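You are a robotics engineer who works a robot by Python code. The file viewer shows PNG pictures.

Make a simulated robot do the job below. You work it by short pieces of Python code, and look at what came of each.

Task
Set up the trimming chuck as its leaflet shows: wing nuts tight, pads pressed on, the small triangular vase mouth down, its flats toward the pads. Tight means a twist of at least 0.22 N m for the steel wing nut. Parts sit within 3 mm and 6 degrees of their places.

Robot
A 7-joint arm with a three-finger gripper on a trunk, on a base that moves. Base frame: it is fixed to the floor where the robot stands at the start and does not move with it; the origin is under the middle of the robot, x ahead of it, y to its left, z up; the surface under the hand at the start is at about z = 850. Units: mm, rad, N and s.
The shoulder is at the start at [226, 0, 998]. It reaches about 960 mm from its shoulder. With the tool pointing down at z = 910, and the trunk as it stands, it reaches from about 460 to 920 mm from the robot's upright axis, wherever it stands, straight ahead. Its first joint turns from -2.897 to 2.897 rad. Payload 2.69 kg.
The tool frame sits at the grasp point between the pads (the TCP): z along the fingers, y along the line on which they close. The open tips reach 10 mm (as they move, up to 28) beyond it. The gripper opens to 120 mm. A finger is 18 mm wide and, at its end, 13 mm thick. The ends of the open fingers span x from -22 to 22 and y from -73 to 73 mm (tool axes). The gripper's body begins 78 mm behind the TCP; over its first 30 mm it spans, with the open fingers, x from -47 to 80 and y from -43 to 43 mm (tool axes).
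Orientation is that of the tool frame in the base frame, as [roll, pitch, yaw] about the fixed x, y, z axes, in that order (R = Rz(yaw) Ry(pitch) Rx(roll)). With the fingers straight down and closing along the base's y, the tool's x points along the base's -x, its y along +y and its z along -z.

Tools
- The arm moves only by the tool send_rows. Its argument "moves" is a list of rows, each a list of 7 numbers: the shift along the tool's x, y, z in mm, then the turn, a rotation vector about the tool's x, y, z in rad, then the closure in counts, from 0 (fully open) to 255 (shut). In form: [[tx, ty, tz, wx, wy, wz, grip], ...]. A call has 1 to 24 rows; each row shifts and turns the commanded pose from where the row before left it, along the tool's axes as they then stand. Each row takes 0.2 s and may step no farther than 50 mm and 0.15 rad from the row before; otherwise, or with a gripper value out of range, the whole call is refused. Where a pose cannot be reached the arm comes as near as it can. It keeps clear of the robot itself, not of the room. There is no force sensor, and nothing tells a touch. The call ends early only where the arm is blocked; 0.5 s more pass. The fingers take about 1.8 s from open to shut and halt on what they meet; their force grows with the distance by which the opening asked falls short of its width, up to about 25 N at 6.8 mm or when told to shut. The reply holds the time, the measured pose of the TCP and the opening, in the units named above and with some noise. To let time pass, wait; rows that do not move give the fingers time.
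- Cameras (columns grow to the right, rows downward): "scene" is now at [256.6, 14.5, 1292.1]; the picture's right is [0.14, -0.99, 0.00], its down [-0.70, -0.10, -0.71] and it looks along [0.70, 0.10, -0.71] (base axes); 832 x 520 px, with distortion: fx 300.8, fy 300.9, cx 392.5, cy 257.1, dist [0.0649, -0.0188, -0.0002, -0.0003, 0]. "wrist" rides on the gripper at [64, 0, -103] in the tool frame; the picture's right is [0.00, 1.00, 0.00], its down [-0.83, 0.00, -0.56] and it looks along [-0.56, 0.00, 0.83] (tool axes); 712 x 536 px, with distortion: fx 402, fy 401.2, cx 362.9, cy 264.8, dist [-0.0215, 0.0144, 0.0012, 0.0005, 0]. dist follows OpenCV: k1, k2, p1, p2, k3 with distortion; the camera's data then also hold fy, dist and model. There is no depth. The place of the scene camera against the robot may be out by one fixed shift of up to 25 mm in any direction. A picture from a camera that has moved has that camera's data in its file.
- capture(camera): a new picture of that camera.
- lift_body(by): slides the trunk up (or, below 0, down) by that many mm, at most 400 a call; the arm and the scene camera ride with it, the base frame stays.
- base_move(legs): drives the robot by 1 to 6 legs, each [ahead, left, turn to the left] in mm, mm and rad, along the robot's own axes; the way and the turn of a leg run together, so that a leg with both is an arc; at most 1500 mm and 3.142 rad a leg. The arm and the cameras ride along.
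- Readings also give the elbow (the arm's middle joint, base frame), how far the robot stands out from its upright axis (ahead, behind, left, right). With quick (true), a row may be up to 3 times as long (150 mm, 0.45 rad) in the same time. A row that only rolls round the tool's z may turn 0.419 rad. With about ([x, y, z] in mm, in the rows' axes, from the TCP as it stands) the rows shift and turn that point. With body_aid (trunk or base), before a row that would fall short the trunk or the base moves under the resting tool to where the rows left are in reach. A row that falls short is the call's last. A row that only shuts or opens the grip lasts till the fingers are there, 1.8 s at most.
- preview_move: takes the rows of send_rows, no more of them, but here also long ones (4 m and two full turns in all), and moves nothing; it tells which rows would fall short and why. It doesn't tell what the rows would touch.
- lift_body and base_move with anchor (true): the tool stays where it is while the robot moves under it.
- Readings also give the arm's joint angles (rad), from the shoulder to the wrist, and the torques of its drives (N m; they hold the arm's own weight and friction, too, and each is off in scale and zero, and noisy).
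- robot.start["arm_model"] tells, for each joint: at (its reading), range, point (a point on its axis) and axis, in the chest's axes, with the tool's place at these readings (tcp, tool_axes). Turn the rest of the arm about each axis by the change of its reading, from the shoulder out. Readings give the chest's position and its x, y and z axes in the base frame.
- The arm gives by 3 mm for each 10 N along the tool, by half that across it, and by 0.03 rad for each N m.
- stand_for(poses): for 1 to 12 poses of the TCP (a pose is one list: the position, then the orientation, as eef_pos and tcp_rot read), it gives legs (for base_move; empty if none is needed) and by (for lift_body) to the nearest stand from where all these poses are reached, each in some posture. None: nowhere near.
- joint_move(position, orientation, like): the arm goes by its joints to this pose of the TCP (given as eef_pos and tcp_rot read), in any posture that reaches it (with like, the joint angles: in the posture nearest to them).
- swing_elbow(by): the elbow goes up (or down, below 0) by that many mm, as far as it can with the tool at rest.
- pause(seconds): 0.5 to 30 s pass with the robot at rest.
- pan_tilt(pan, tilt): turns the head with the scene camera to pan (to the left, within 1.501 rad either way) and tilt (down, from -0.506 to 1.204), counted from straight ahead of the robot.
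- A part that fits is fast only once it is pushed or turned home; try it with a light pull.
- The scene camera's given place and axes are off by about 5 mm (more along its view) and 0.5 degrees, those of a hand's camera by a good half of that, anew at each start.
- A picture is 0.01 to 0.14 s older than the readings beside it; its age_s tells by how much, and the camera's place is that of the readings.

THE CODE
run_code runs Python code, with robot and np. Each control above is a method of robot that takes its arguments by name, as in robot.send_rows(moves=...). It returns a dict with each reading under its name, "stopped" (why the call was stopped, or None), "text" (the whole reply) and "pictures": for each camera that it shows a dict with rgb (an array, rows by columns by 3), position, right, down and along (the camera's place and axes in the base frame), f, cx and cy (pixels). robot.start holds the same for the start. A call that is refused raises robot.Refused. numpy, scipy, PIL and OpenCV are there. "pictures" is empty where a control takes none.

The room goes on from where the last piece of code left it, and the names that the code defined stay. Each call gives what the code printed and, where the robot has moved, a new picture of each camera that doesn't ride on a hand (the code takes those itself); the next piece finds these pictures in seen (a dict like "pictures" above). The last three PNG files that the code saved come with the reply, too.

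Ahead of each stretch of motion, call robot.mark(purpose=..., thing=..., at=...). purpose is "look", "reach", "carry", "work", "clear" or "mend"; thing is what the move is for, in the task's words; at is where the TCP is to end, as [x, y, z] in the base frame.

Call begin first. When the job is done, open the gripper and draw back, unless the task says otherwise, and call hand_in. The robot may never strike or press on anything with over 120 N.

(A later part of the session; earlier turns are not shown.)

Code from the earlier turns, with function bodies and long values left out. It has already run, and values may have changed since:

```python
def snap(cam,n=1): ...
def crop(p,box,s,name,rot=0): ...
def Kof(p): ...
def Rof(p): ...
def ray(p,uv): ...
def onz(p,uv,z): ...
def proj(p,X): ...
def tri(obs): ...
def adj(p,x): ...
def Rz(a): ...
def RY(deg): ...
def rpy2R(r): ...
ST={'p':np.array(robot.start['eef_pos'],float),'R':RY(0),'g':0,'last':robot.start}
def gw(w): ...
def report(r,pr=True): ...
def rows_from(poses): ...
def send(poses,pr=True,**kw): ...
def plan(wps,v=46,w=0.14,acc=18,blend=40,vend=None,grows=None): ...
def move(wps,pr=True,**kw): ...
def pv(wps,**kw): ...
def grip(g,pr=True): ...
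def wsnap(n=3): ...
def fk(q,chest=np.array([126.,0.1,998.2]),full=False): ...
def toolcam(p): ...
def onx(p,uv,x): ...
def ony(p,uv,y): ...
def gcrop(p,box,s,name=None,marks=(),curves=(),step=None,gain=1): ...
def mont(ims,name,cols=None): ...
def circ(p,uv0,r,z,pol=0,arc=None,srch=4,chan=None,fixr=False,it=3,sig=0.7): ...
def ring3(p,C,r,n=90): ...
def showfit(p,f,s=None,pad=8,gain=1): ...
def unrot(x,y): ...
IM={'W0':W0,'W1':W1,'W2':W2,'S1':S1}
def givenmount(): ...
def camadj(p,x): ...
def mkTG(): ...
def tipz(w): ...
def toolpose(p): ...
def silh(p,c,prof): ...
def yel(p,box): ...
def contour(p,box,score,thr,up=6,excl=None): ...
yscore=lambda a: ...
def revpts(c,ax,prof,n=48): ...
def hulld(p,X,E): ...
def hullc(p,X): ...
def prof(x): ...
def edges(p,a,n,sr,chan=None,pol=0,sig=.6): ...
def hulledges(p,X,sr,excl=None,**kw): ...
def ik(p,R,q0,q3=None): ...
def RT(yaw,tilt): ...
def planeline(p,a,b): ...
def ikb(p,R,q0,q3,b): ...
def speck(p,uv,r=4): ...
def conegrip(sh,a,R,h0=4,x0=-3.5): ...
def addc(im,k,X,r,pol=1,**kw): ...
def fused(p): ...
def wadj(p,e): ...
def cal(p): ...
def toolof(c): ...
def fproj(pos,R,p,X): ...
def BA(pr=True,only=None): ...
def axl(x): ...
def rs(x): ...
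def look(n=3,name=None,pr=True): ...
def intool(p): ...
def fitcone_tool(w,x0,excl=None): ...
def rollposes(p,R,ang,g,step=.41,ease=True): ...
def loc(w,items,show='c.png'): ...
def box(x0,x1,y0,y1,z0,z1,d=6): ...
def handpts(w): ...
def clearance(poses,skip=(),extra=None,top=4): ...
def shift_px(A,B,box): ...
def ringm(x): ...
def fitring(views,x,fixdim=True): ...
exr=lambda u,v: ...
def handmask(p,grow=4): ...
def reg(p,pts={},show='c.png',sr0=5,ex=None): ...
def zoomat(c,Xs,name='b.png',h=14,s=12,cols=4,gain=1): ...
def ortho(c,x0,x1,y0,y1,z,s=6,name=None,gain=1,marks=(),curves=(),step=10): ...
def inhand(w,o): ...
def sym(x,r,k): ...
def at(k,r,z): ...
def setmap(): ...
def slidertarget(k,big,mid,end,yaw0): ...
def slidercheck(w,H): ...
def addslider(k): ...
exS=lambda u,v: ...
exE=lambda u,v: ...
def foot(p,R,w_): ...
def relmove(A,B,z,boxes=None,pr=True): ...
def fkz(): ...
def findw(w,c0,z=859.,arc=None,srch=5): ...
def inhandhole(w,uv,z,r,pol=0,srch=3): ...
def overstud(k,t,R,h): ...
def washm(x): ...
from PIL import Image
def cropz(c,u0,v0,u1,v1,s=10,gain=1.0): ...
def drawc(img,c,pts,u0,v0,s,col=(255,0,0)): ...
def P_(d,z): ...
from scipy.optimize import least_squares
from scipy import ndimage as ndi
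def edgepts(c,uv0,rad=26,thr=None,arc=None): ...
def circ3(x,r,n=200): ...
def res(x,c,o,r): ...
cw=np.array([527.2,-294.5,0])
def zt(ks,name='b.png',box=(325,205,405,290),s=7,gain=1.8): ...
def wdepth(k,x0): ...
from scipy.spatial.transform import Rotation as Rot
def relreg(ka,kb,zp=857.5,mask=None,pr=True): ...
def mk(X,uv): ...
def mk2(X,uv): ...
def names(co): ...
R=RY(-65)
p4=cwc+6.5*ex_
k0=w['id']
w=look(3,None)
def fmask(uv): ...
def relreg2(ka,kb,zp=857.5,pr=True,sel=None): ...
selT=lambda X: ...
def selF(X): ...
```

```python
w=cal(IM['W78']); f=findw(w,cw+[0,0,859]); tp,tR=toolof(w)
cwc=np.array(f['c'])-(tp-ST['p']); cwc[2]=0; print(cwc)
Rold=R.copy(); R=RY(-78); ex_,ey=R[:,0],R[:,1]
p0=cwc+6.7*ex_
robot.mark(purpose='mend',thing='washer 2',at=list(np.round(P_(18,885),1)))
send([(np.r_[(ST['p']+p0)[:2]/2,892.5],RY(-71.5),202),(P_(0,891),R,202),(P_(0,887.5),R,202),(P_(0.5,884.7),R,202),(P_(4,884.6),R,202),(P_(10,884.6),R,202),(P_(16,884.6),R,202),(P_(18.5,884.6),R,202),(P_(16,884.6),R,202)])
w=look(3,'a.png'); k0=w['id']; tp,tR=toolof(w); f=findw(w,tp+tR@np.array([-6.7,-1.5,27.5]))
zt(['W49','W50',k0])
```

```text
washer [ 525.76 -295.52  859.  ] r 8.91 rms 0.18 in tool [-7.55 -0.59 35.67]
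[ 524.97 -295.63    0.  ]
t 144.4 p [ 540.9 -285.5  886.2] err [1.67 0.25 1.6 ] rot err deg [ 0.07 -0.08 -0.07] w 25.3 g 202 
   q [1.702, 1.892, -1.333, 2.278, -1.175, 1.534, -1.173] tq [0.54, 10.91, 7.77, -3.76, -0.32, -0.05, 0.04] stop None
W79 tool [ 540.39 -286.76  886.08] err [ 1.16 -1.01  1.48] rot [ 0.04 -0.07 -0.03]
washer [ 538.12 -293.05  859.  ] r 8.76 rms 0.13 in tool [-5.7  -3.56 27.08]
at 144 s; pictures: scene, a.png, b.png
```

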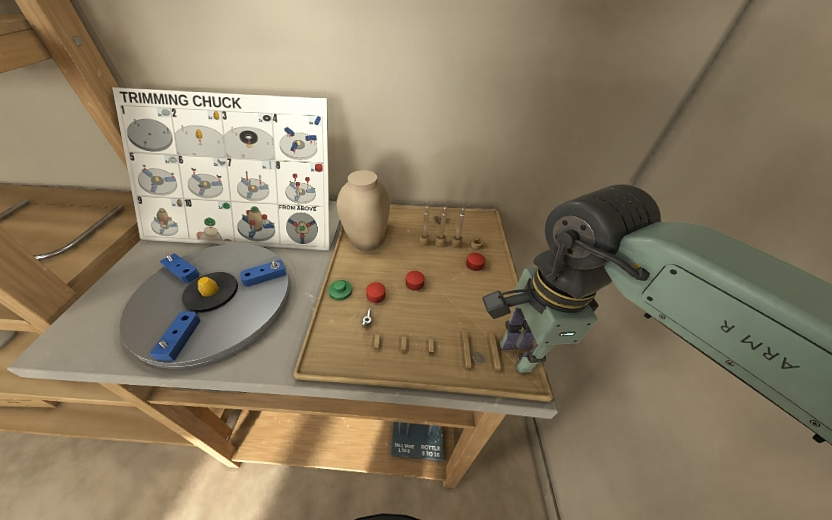

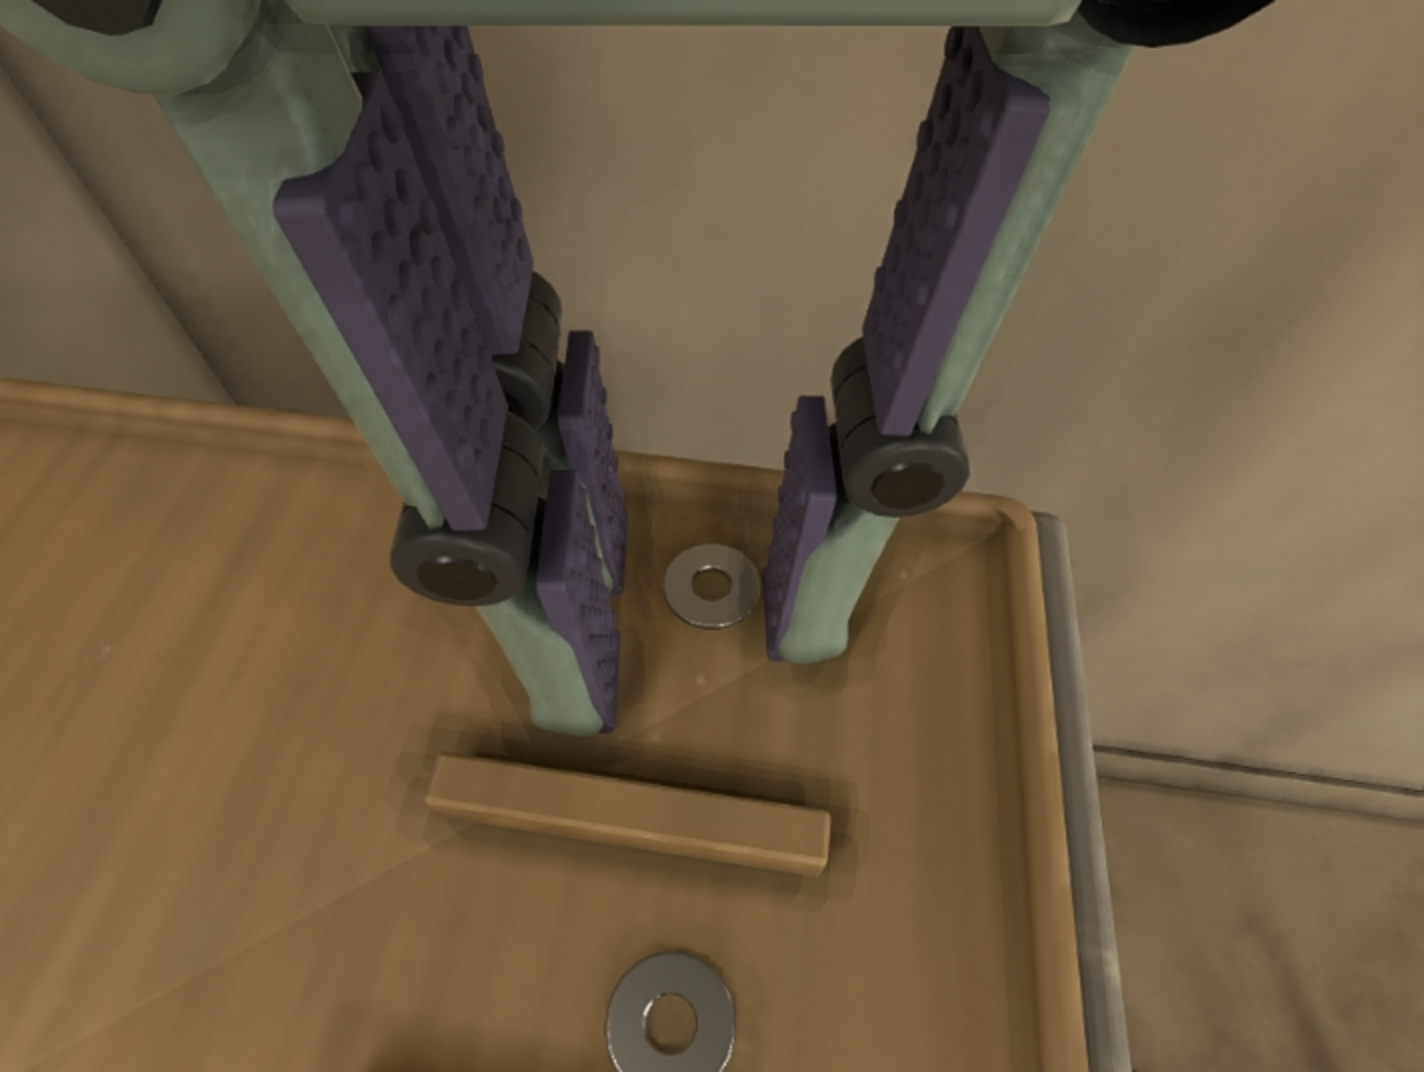

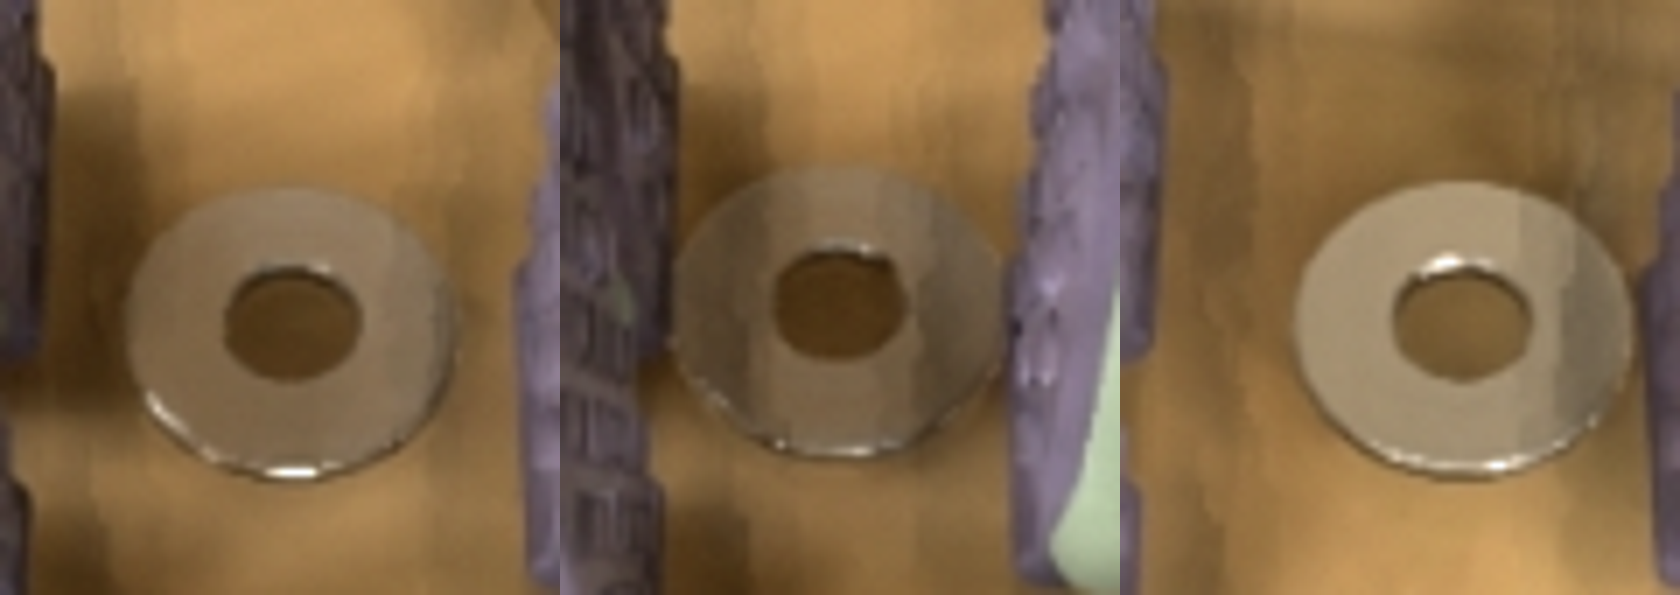

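```python
p5=ST['p']+0.9*ex_-0.8*ey; p5[2]=883.8
robot.mark(purpose='reach',thing='washer 2',at=list(np.round(p5,1)))
send([(p5,R,222)])
w=look(3,None); zt(['W50',k0,w['id']]); relreg2(k0,w['id'],858,sel=selF)
```

```text
t 145.1 p [ 540.5 -285.4  886.6] err [ 2.24 -0.37  2.8 ] rot err deg [ 0.1  -0.19 -0.07] w 15.7 g 222 
   q [1.703, 1.892, -1.332, 2.281, -1.175, 1.534, -1.169] tq [-0.73, 11.05, 7.32, -3.61, 0.05, -0.18, 0.09] stop None
W80 tool [ 539.98 -285.32  886.75] err [ 1.72 -0.28  2.95] rot [ 0.05 -0.15 -0.03]
W79 W80 shift [-1.35  0.69  0.28] tilt chg [ 0.12 -0.01] rms 0.0063 18519
at 145 s; pictures: scene, b.png
```

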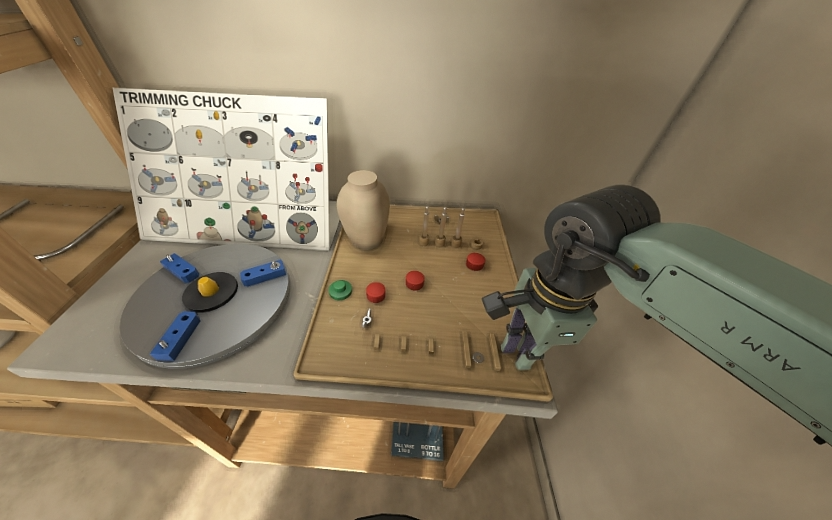

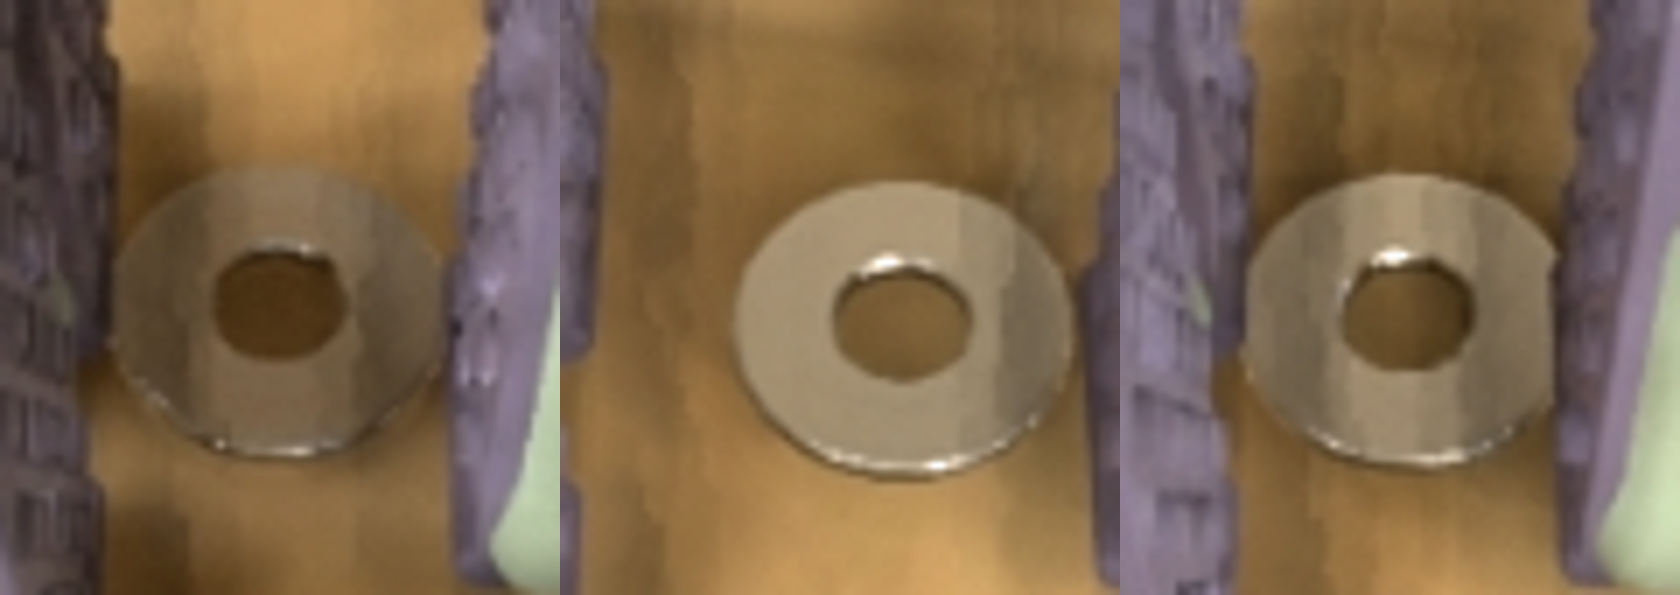

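```python
for k in ['W43','W44','W46','W49','W50','W51','W64','W65','W67','W68','W71','W72','W74','W75','W76','W77','W79','W80']:
    p=IM[k]; tp,tR=toolof(cal(p))
    # height of points relative to TCP: + = higher
    yaw=np.degrees(np.arctan2(-tR[0,1],tR[1,1]))
    print(k,'yaw %.1f'%yaw,'w',p['w'],'near side higher by %.2f deg, pair side higher by %.2f deg'%(np.degrees(tR[2,0]),np.degrees(tR[2,1])),'| raw %.2f %.2f'%(np.degrees(p['tR'][2,0]),np.degrees(p['tR'][2,1])))
im=np.hstack([cropz(IM['W57'],270,190,330,260,12,1.6)[::-1,::-1],cropz(IM['W57'],415,155,475,225,12,1.6)[::-1,::-1]])
Image.fromarray(im).save('b.png')
```

```text
W43 yaw -20.2 w 24.8 near side higher by 0.02 deg, pair side higher by 0.00 deg | raw -0.06 -0.03
W44 yaw -20.1 w 12.8 near side higher by -0.01 deg, pair side higher by 0.00 deg | raw -0.06 -0.03
W46 yaw -20.2 w 14.8 near side higher by -0.14 deg, pair side higher by 0.07 deg | raw -0.23 0.03
W49 yaw -20.2 w 24.5 near side higher by -0.25 deg, pair side higher by 0.07 deg | raw -0.34 0.15
W50 yaw -20.1 w 17.6 near side higher by 0.21 deg, pair side higher by -0.14 deg | raw 0.17 -0.15
W51 yaw -20.2 w 17.6 near side higher by 0.29 deg, pair side higher by -0.23 deg | raw 0.29 -0.26
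W64 yaw -56.8 w 24.8 near side higher by 0.17 deg, pair side higher by -0.14 deg | raw 0.23 -0.09
W65 yaw -56.7 w 15.7 near side higher by 0.04 deg, pair side higher by 0.03 deg | raw 0.11 0.02
W67 yaw -56.7 w 24.4 near side higher by 0.03 deg, pair side higher by 0.01 deg | raw -0.00 0.02
W68 yaw -56.8 w 15.5 near side higher by -0.11 deg, pair side higher by 0.01 deg | raw -0.06 -0.09
W71 yaw -56.8 w 23.7 near side higher by 0.08 deg, pair side higher by -0.10 deg | raw 0.06 -0.09
W72 yaw -56.8 w 17.4 near side higher by 0.08 deg, pair side higher by -0.09 deg | raw 0.06 -0.09
W74 yaw -56.8 w 22.4 near side higher by 0.07 deg, pair side higher by -0.04 deg | raw 0.06 -0.03
W75 yaw -56.7 w 14.9 near side higher by -0.13 deg, pair side higher by 0.11 deg | raw -0.17 0.09
W76 yaw -64.7 w 23.0 near side higher by -0.08 deg, pair side higher by -0.00 deg | raw -0.06 0.02
W77 yaw -64.8 w 17.1 near side higher by -0.04 deg, pair side higher by -0.03 deg | raw -0.06 -0.03
W79 yaw -78.0 w 25.3 near side higher by 0.03 deg, pair side higher by 0.08 deg | raw 0.06 0.09
W80 yaw -78.0 w 15.7 near side higher by 0.02 deg, pair side higher by 0.15 deg | raw 0.06 0.21
at 145 s; pictures: b.png
```

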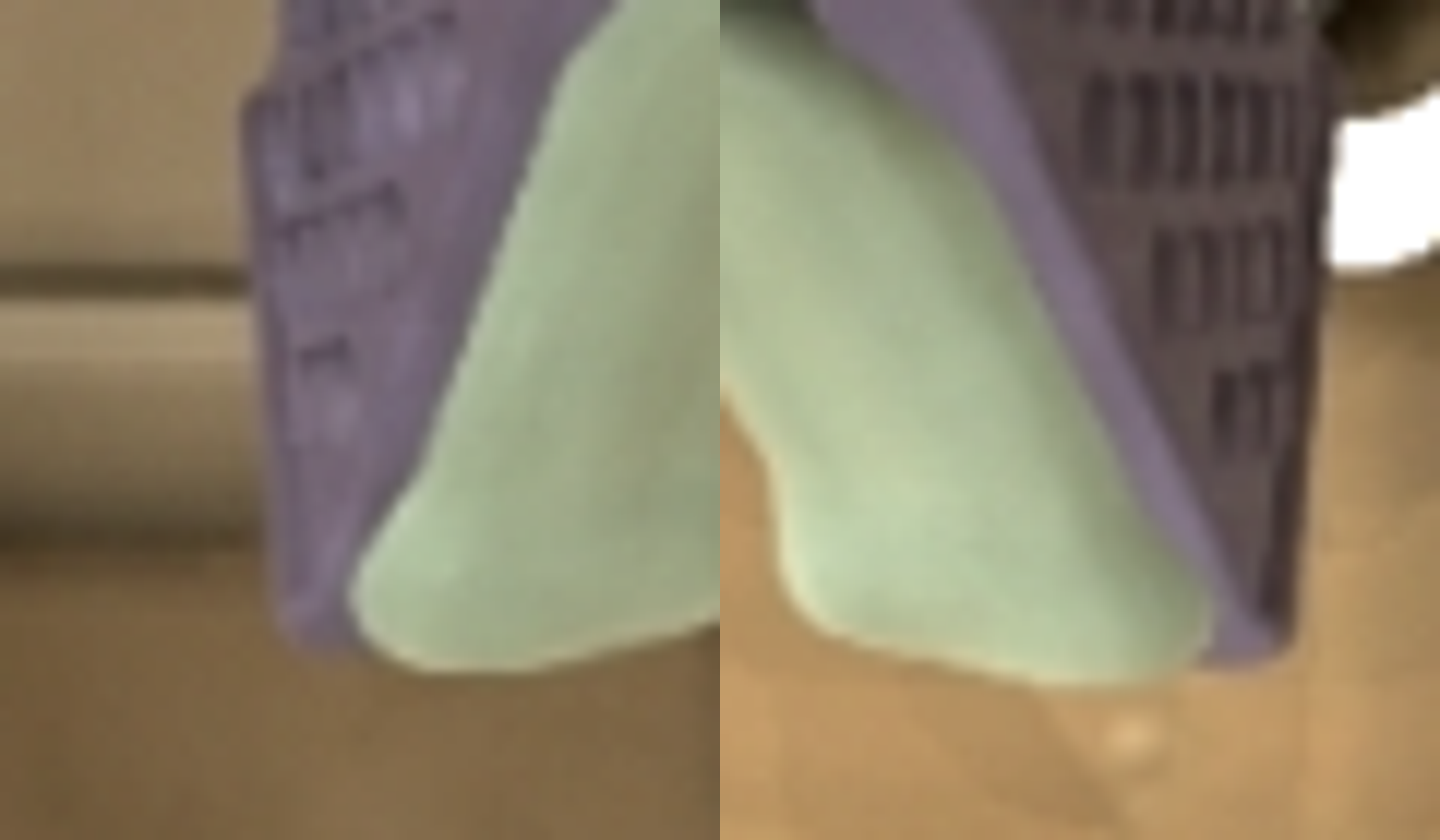

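```python
robot.mark(purpose='mend',thing='washer 2',at=list(np.round(p5,1)))
p6=p5+0.5*ex_-0.3*ey
send([(np.r_[p5[:2],888],R,222),(np.r_[p6[:2],888.5],R,213),(np.r_[p6[:2],887.5],R,213),(np.r_[p6[:2],885.3],R,213),(np.r_[p6[:2],883.4],R,213)])
w=look(3,None); k0=w['id']; tp,tR=toolof(w); f=findw(w,tp+tR@np.array([-6.7,0,27.5])); relreg2('W79',k0,858,sel=selF)
zt(['W50','W80',k0])
```

```text
t 146.5 p [ 539.3 -284.4  886.3] err [1.43 0.21 2.9 ] rot err deg [ 0.07 -0.08 -0.07] w 19.6 g 213 
   q [1.702, 1.892, -1.332, 2.285, -1.176, 1.534, -1.166] tq [-0.46, 10.45, 7.38, -3.48, -0.16, -0.19, 0.07] stop None
W81 tool [ 538.98 -284.34  886.31] err [1.12 0.27 2.91] rot [ 0.02 -0.1  -0.04]
washer [ 539.67 -291.65  859.  ] r 8.8 rms 0.16 in tool [-7.3  -0.89 27.31]
W79 W81 shift [-1.47  1.42 -0.36] tilt chg [0.06 0.  ] rms 0.0048 18420
at 147 s; pictures: scene, b.png
```

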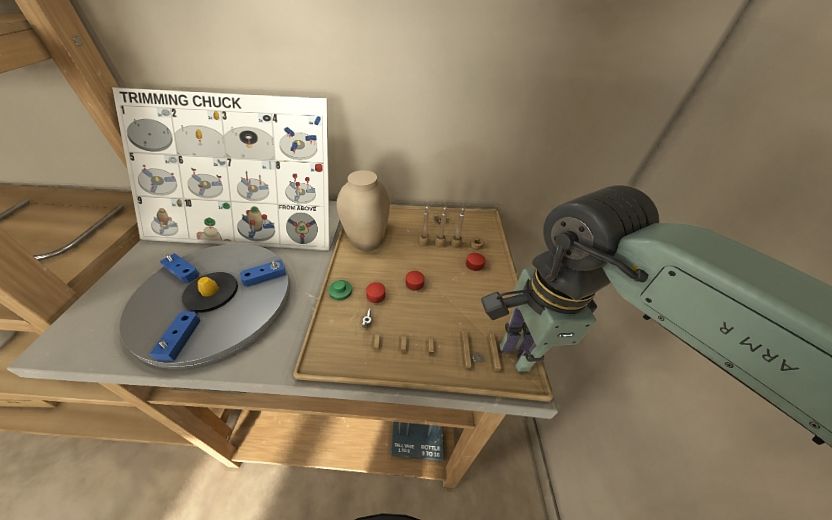

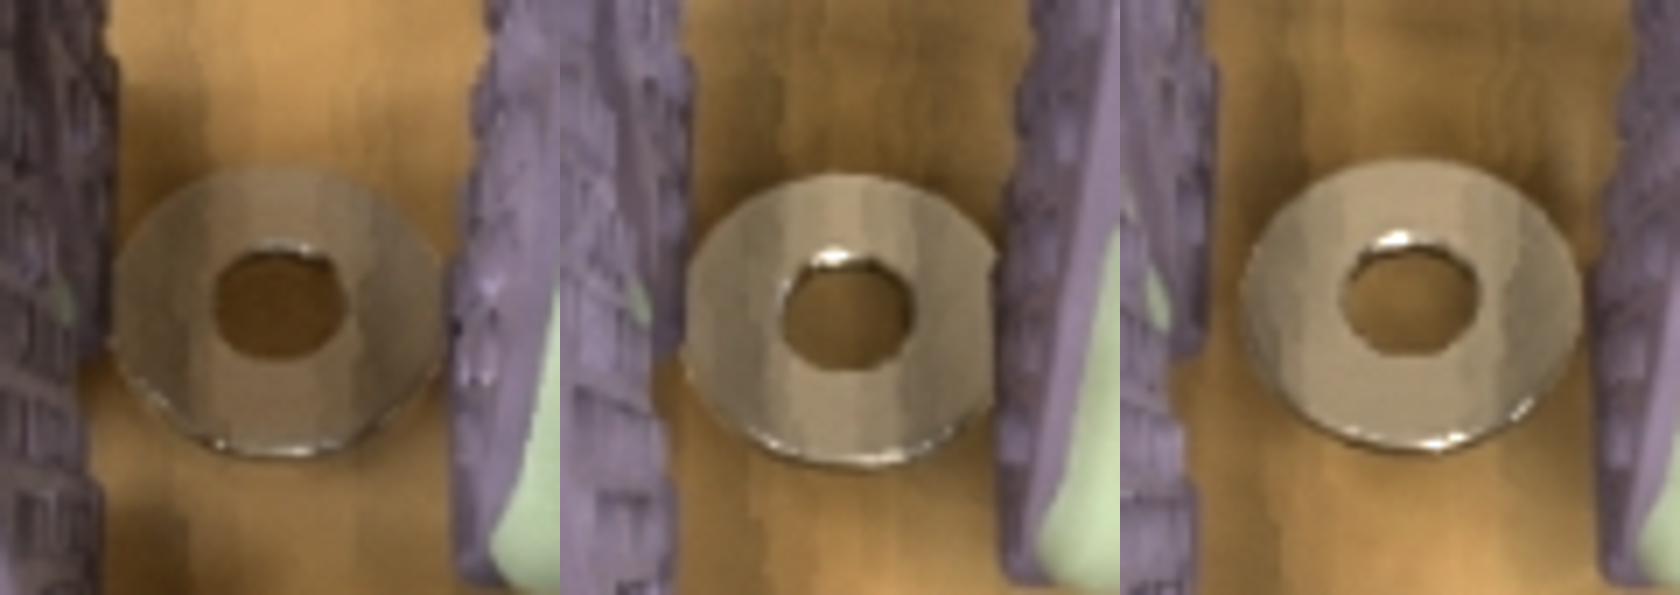

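```python
grip(221)
w=look(3,None); zt(['W50',k0,w['id']]); relreg2(k0,w['id'],858,sel=selF)
```

```text
t 147.1 p [ 540.1 -283.4  886.4] err [2.23 1.21 3.  ] rot err deg [-0.01 -0.21 -0.07] w 15.6 g 221 
   q [1.702, 1.894, -1.33, 2.283, -1.175, 1.534, -1.166] tq [-0.07, 10.86, 6.78, -3.58, 0.13, -0.04, 0.06] stop None
W82 tool [ 539.33 -283.61  886.84] err [1.46 1.   3.44] rot [-0.   -0.16 -0.03]
W81 W82 shift [0.06 0.11 0.53] tilt chg [0.21 0.06] rms 0.0052 18565
at 147 s; pictures: scene, b.png
```

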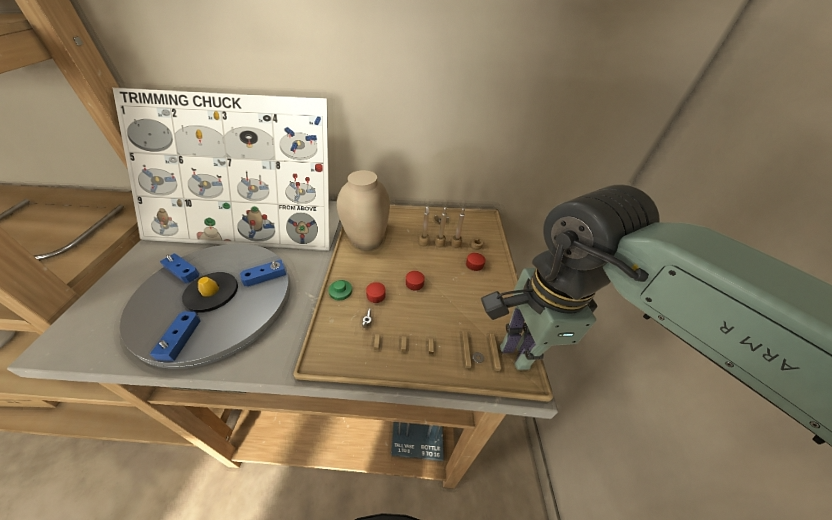

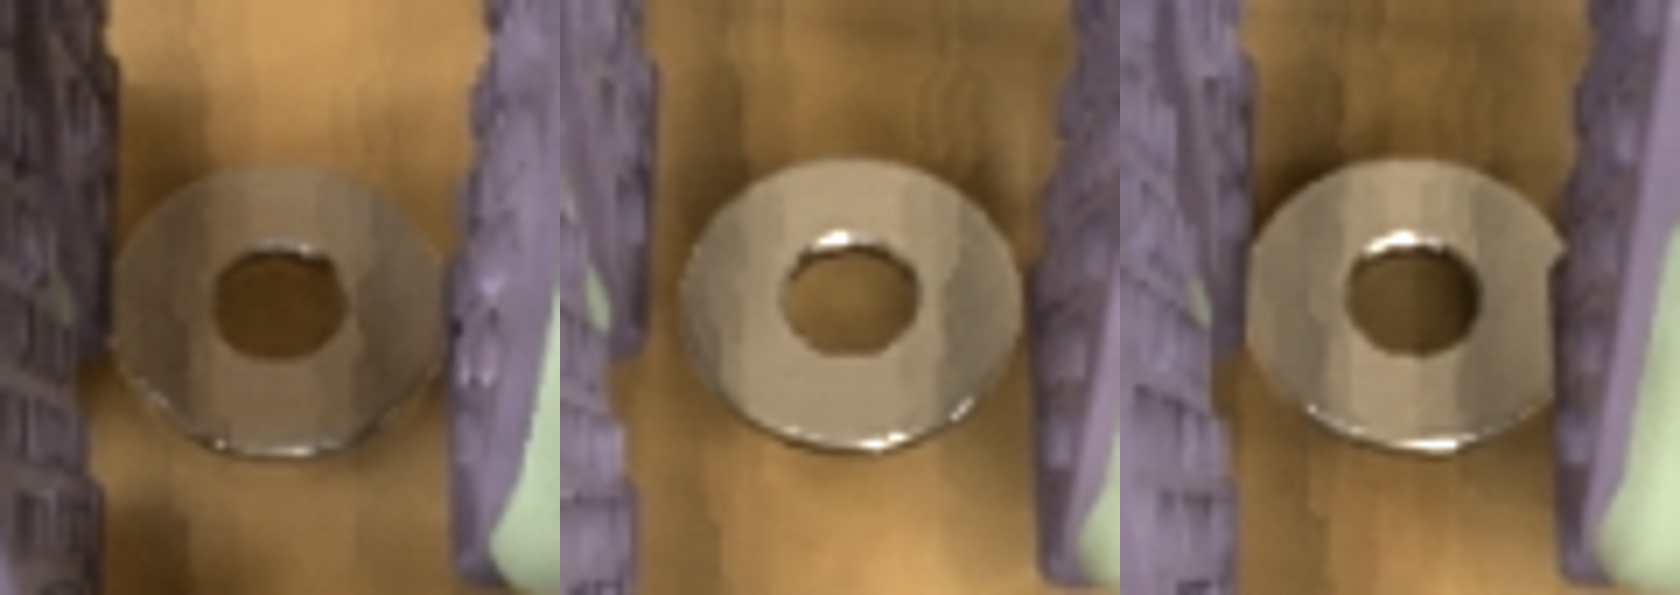

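```python
def retry(p,R,gopen,z,gclose,ref=None,hold=None):
    g0=ST['g']; pa=ST['p'].copy()
    send([(np.r_[pa[:2],888],R,g0),(np.r_[p[:2],888.3],R,gopen),(np.r_[p[:2],887.3],R,gopen),(np.r_[p[:2],885.3],R,gopen),(np.r_[p[:2],z],R,gopen)],pr=False)
    w=look(2,None); k0=w['id']; tp,tR=toolof(w); f=findw(w,tp+tR@np.array([-6.7,0,27.5]))
    grip(gclose)
    w=look(3,None); zt(['W50',k0,w['id']]); relreg2(k0,w['id'],858,sel=selF)
robot.mark(purpose='mend',thing='washer 2',at=list(np.round(p5,1)))
p6=p6-0.7*ex_-0.6*ey
retry(p6,R,211,884.0,219)
```

```text
W83 tool [ 538.53 -285.36  885.8 ] err [1.1  0.05 1.8 ] rot [-0.06 -0.17 -0.06]
washer [ 539.01 -291.45  859.  ] r 8.76 rms 0.17 in tool [-6.01 -0.86 26.81]
t 149.2 p [ 539.2 -284.7  886. ] err [1.78 0.72 2.  ] rot err deg [-0.01 -0.21 -0.07] w 16.3 g 219 
   q [1.705, 1.892, -1.33, 2.285, -1.176, 1.536, -1.168] tq [-0.48, 11.14, 7.71, -4.07, 0.13, -0.03, 0.09] stop None
W84 tool [ 538.56 -284.95  885.96] err [1.14 0.46 1.96] rot [-0.08 -0.13 -0.09]
W83 W84 shift [-0.03  0.1   0.46] tilt chg [ 0.04 -0.03] rms 0.0036 18495
at 149 s; pictures: scene, b.png
```

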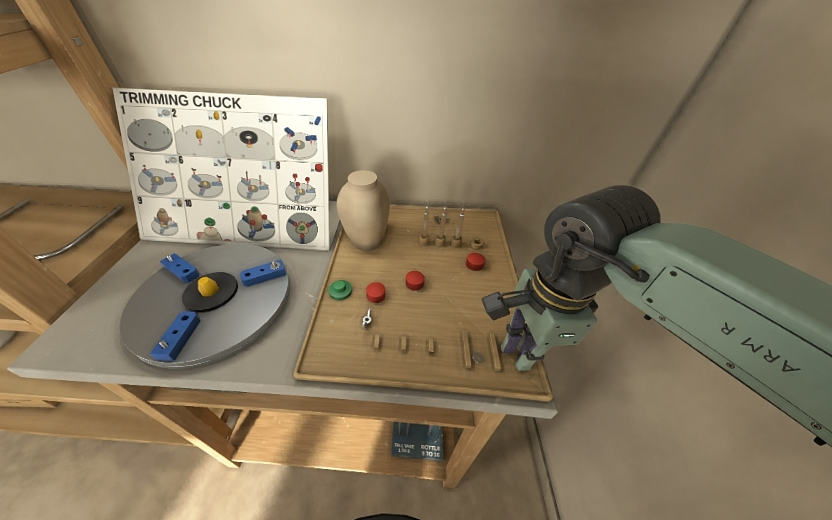

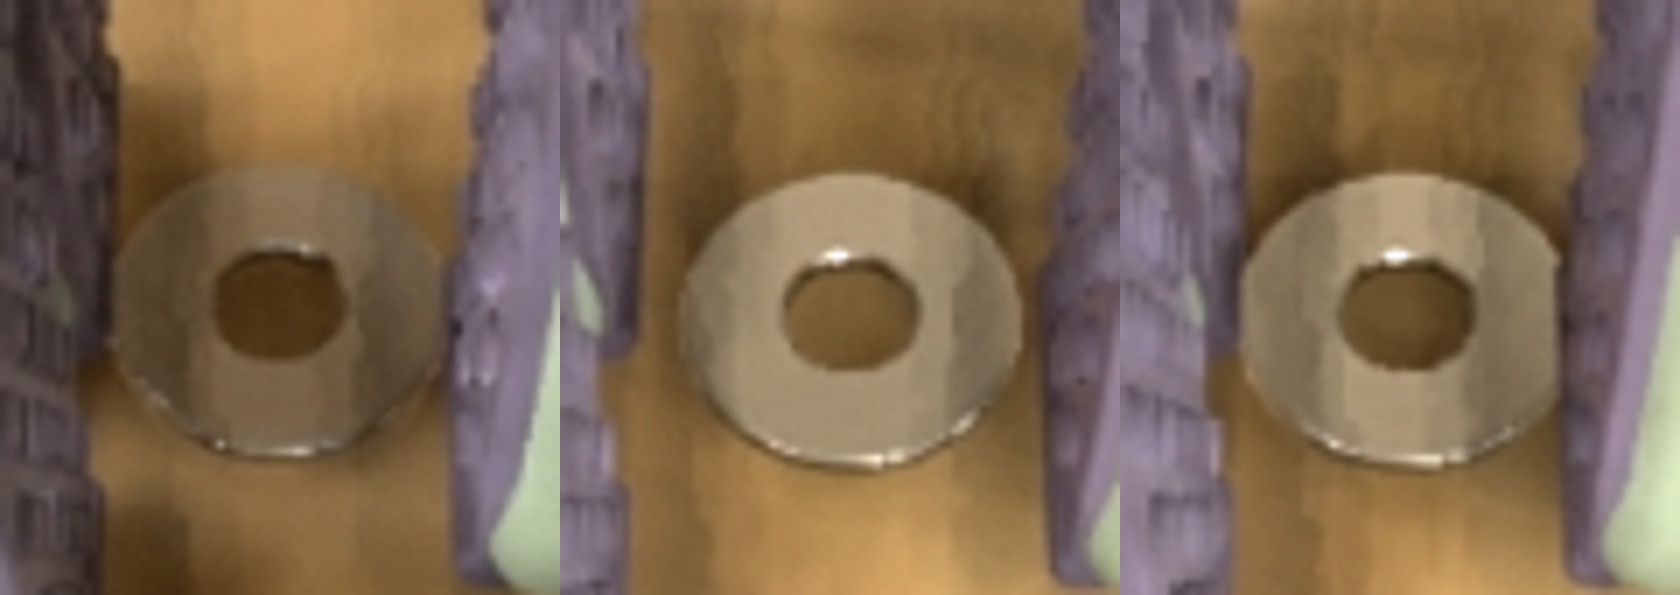

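```python
ims=[cropz(IM[k],330,215,400,280,8,2.2)[::-1,::-1] for k in ['W49','W50','W51']]
ims2=[cropz(IM[k],330,215,400,280,8,g_)[::-1,::-1] for k,g_ in [('W52',1.3),('W53',1.3),('W54',1.3)]]
Image.fromarray(np.vstack([np.hstack(ims),np.hstack(ims2)])).save('b.png')
ims=[cropz(IM[k],330,215,400,280,8,2.0)[::-1,::-1] for k in ['W42','W43','W44']]
ims2=[cropz(IM[k],330,215,400,280,8,2.0)[::-1,::-1] for k in ['W46','W47','W48']]
Image.fromarray(np.vstack([np.hstack(ims),np.hstack(ims2)])).save('c.png')
```

```text
at 149 s; pictures: b.png, c.png
```

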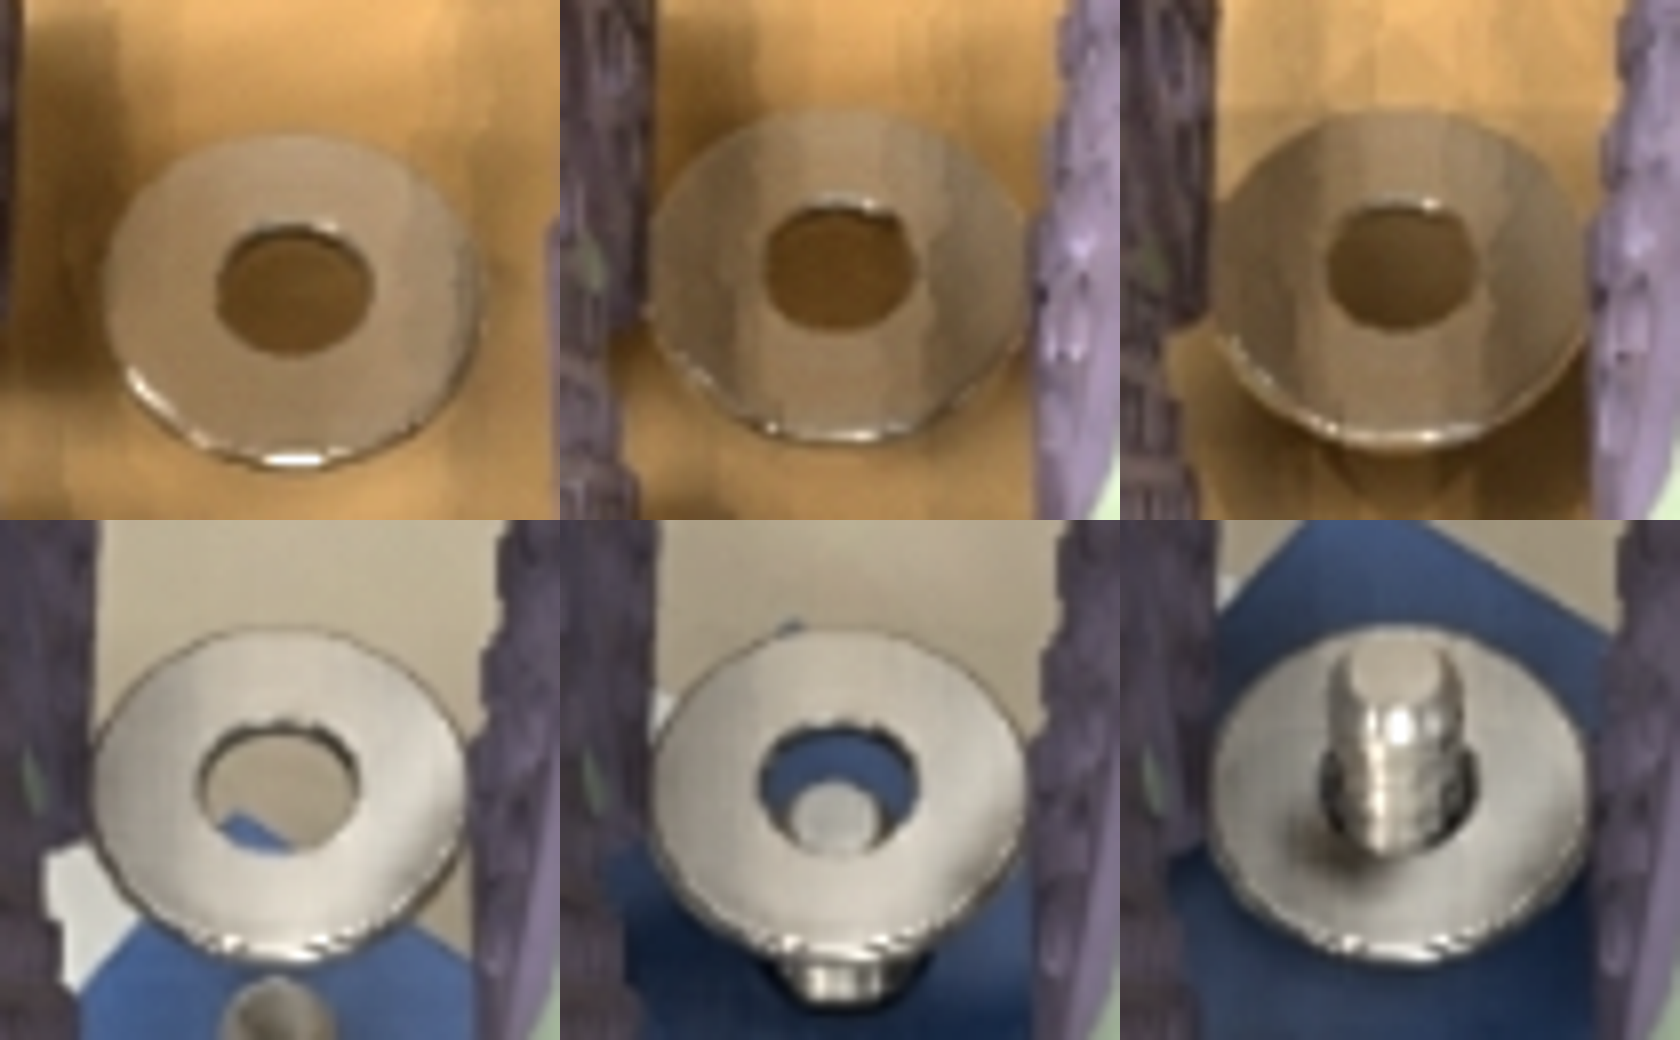

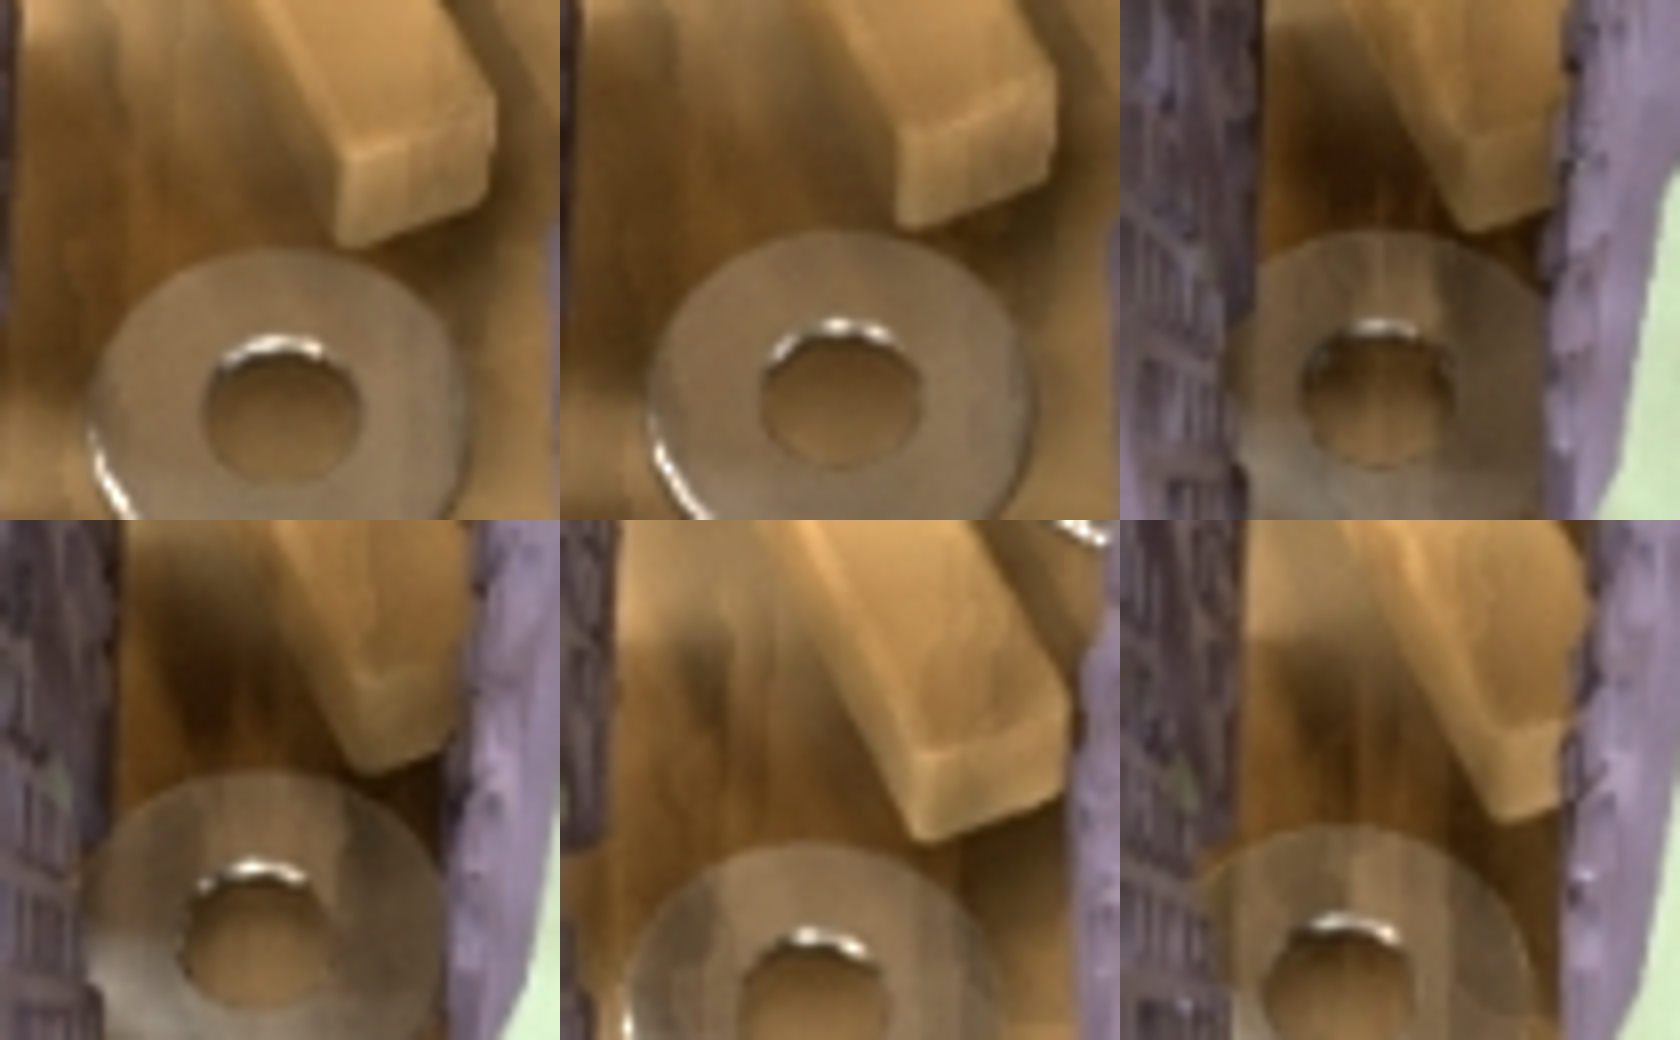

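```python
def lean(R,near_up,pair_up):
    # rotate in the tool frame so that +x side is higher by near_up deg and +y side by pair_up deg
    Rn=R@Rot.from_rotvec(np.radians([-pair_up,near_up,0])).as_matrix()
    return Rn
Rl=lean(R,0.35,-0.35); print(np.degrees(Rl[2,:2]))
robot.mark(purpose='mend',thing='washer 2',at=list(np.round(p5,1)))
p6=p6+0.6*ex_-0.3*ey
def retry(p,R,gopen,z,gclose):
    g0=ST['g']; pa=ST['p'].copy()
    send([(np.r_[pa[:2],888],ST['R'],g0),(np.r_[p[:2],888.3],R,gopen),(np.r_[p[:2],887.3],R,gopen),(np.r_[p[:2],885.8],R,gopen),(np.r_[p[:2],z],R,gopen)])
    w=look(2,None); k0=w['id']; tp,tR=toolof(w); f=findw(w,tp+tR@np.array([-6.7,0,27.5])); print('lean',np.degrees(tR[2,:2])); relreg2('W83',k0,858,sel=selF)
    grip(gclose)
    w=look(3,None); zt(['W50',k0,w['id']]); relreg2(k0,w['id'],858,sel=selF); print('lean',np.degrees(toolof(w)[1][2,:2]))
retry(p6,Rl,208,884.7,222)
```

```text
[ 0.35 -0.35]
t 150.4 p [ 539.4 -284.6  885.7] err [2.39 0.29 1.  ] rot err deg [ 0.26  0.14 -0.07] w 22.4 g 208 
   q [1.7, 1.888, -1.333, 2.274, -1.166, 1.541, -1.175] tq [-0.54, 10.53, 7.33, -3.41, 0.13, -0.18, 0.07] stop None
W85 tool [ 539.11 -284.76  886.05] err [2.1  0.13 1.35] rot [ 0.28  0.14 -0.05]
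washer [ 539.65 -290.87  859.  ] r 8.74 rms 0.15 in tool [-6.4  -0.53 26.99]
lean [ 0.65 -0.43]
W83 W85 shift [0.05 0.16 0.34] tilt chg [-0.6   0.68] rms 0.0048 18443
t 151.3 p [ 539.  -284.4  886.2] err [1.99 0.49 1.5 ] rot err deg [ 0.11 -0.01 -0.01] w 15.7 g 222 
   q [1.703, 1.888, -1.332, 2.276, -1.166, 1.541, -1.175] tq [0.34, 10.45, 7.2, -3.67, 0.22, 0.2, 0.05] stop None
W86 tool [ 538.46 -285.32  885.74] err [ 1.46 -0.43  1.04] rot [ 0.2  -0.03  0.  ]
W85 W86 shift [-0.37  0.18  0.15] tilt chg [ 0.26 -0.03] rms 0.0044 18279
lean [ 0.54 -0.28]
at 151 s; pictures: scene, b.png
```

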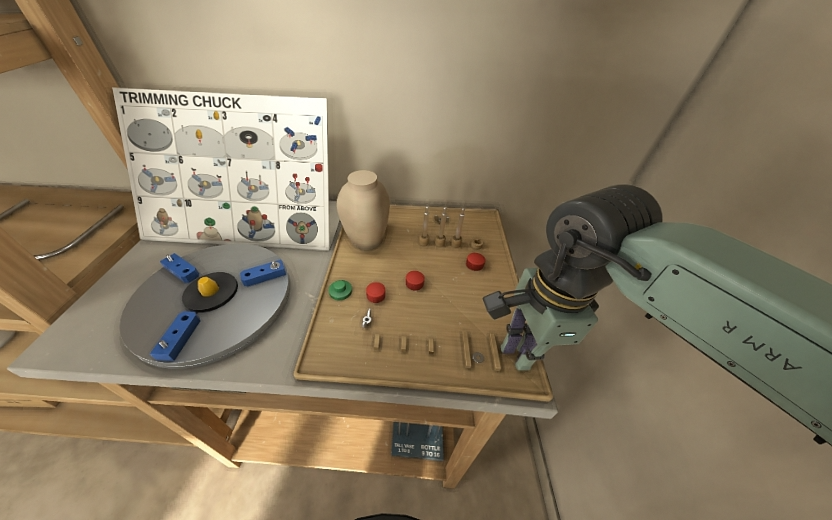

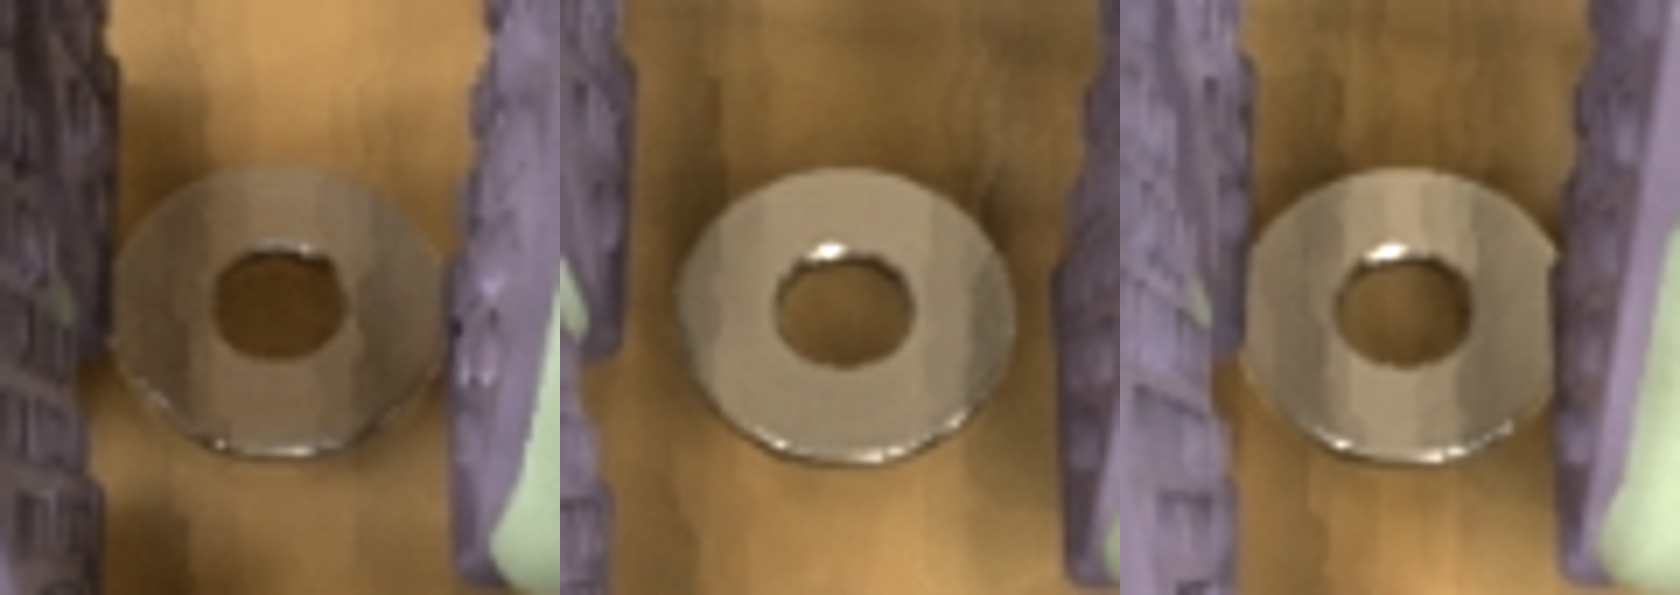

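```python
robot.mark(purpose='mend',thing='washer 2',at=list(np.round(p5,1)))
Rl=lean(R,-0.1,0.1)
p6=p6+0.1*ex_-0.3*ey
retry(p6,Rl,209,883.7,218)
```

```text
t 152.7 p [ 539.  -285.5  885.8] err [ 2.31 -0.64  2.1 ] rot err deg [ 0.21  0.05 -0.01] w 21.5 g 209 
   q [1.705, 1.888, -1.33, 2.285, -1.176, 1.536, -1.168] tq [-0.36, 10.71, 7.35, -3.77, -0.08, -0.17, 0.1] stop None
W87 tool [ 538.28 -285.1   885.98] err [ 1.59 -0.24  2.28] rot [0.15 0.04 0.01]
washer [ 538.67 -291.76  859.  ] r 8.75 rms 0.15 in tool [-6.62 -1.05 26.98]
lean [0.05 0.09]
W83 W87 shift [-0.37  0.64  0.06] tilt chg [-0.04  0.16] rms 0.0055 18559
t 153.3 p [ 538.7 -285.5  885.5] err [ 2.01 -0.64  1.8 ] rot err deg [ 0.18  0.18 -0.01] w 17.8 g 218 
   q [1.705, 1.888, -1.33, 2.286, -1.176, 1.536, -1.168] tq [-0.29, 10.96, 8.09, -4.43, -0.09, -0.28, -0.03] stop None
W88 tool [ 537.99 -285.04  885.71] err [ 1.29 -0.19  2.01] rot [0.11 0.13 0.01]
W87 W88 shift [-0.21  0.08 -0.16] tilt chg [-0.08 -0.11] rms 0.0045 18384
lean [ 0.04 -0.  ]
at 153 s; pictures: scene, b.png
```

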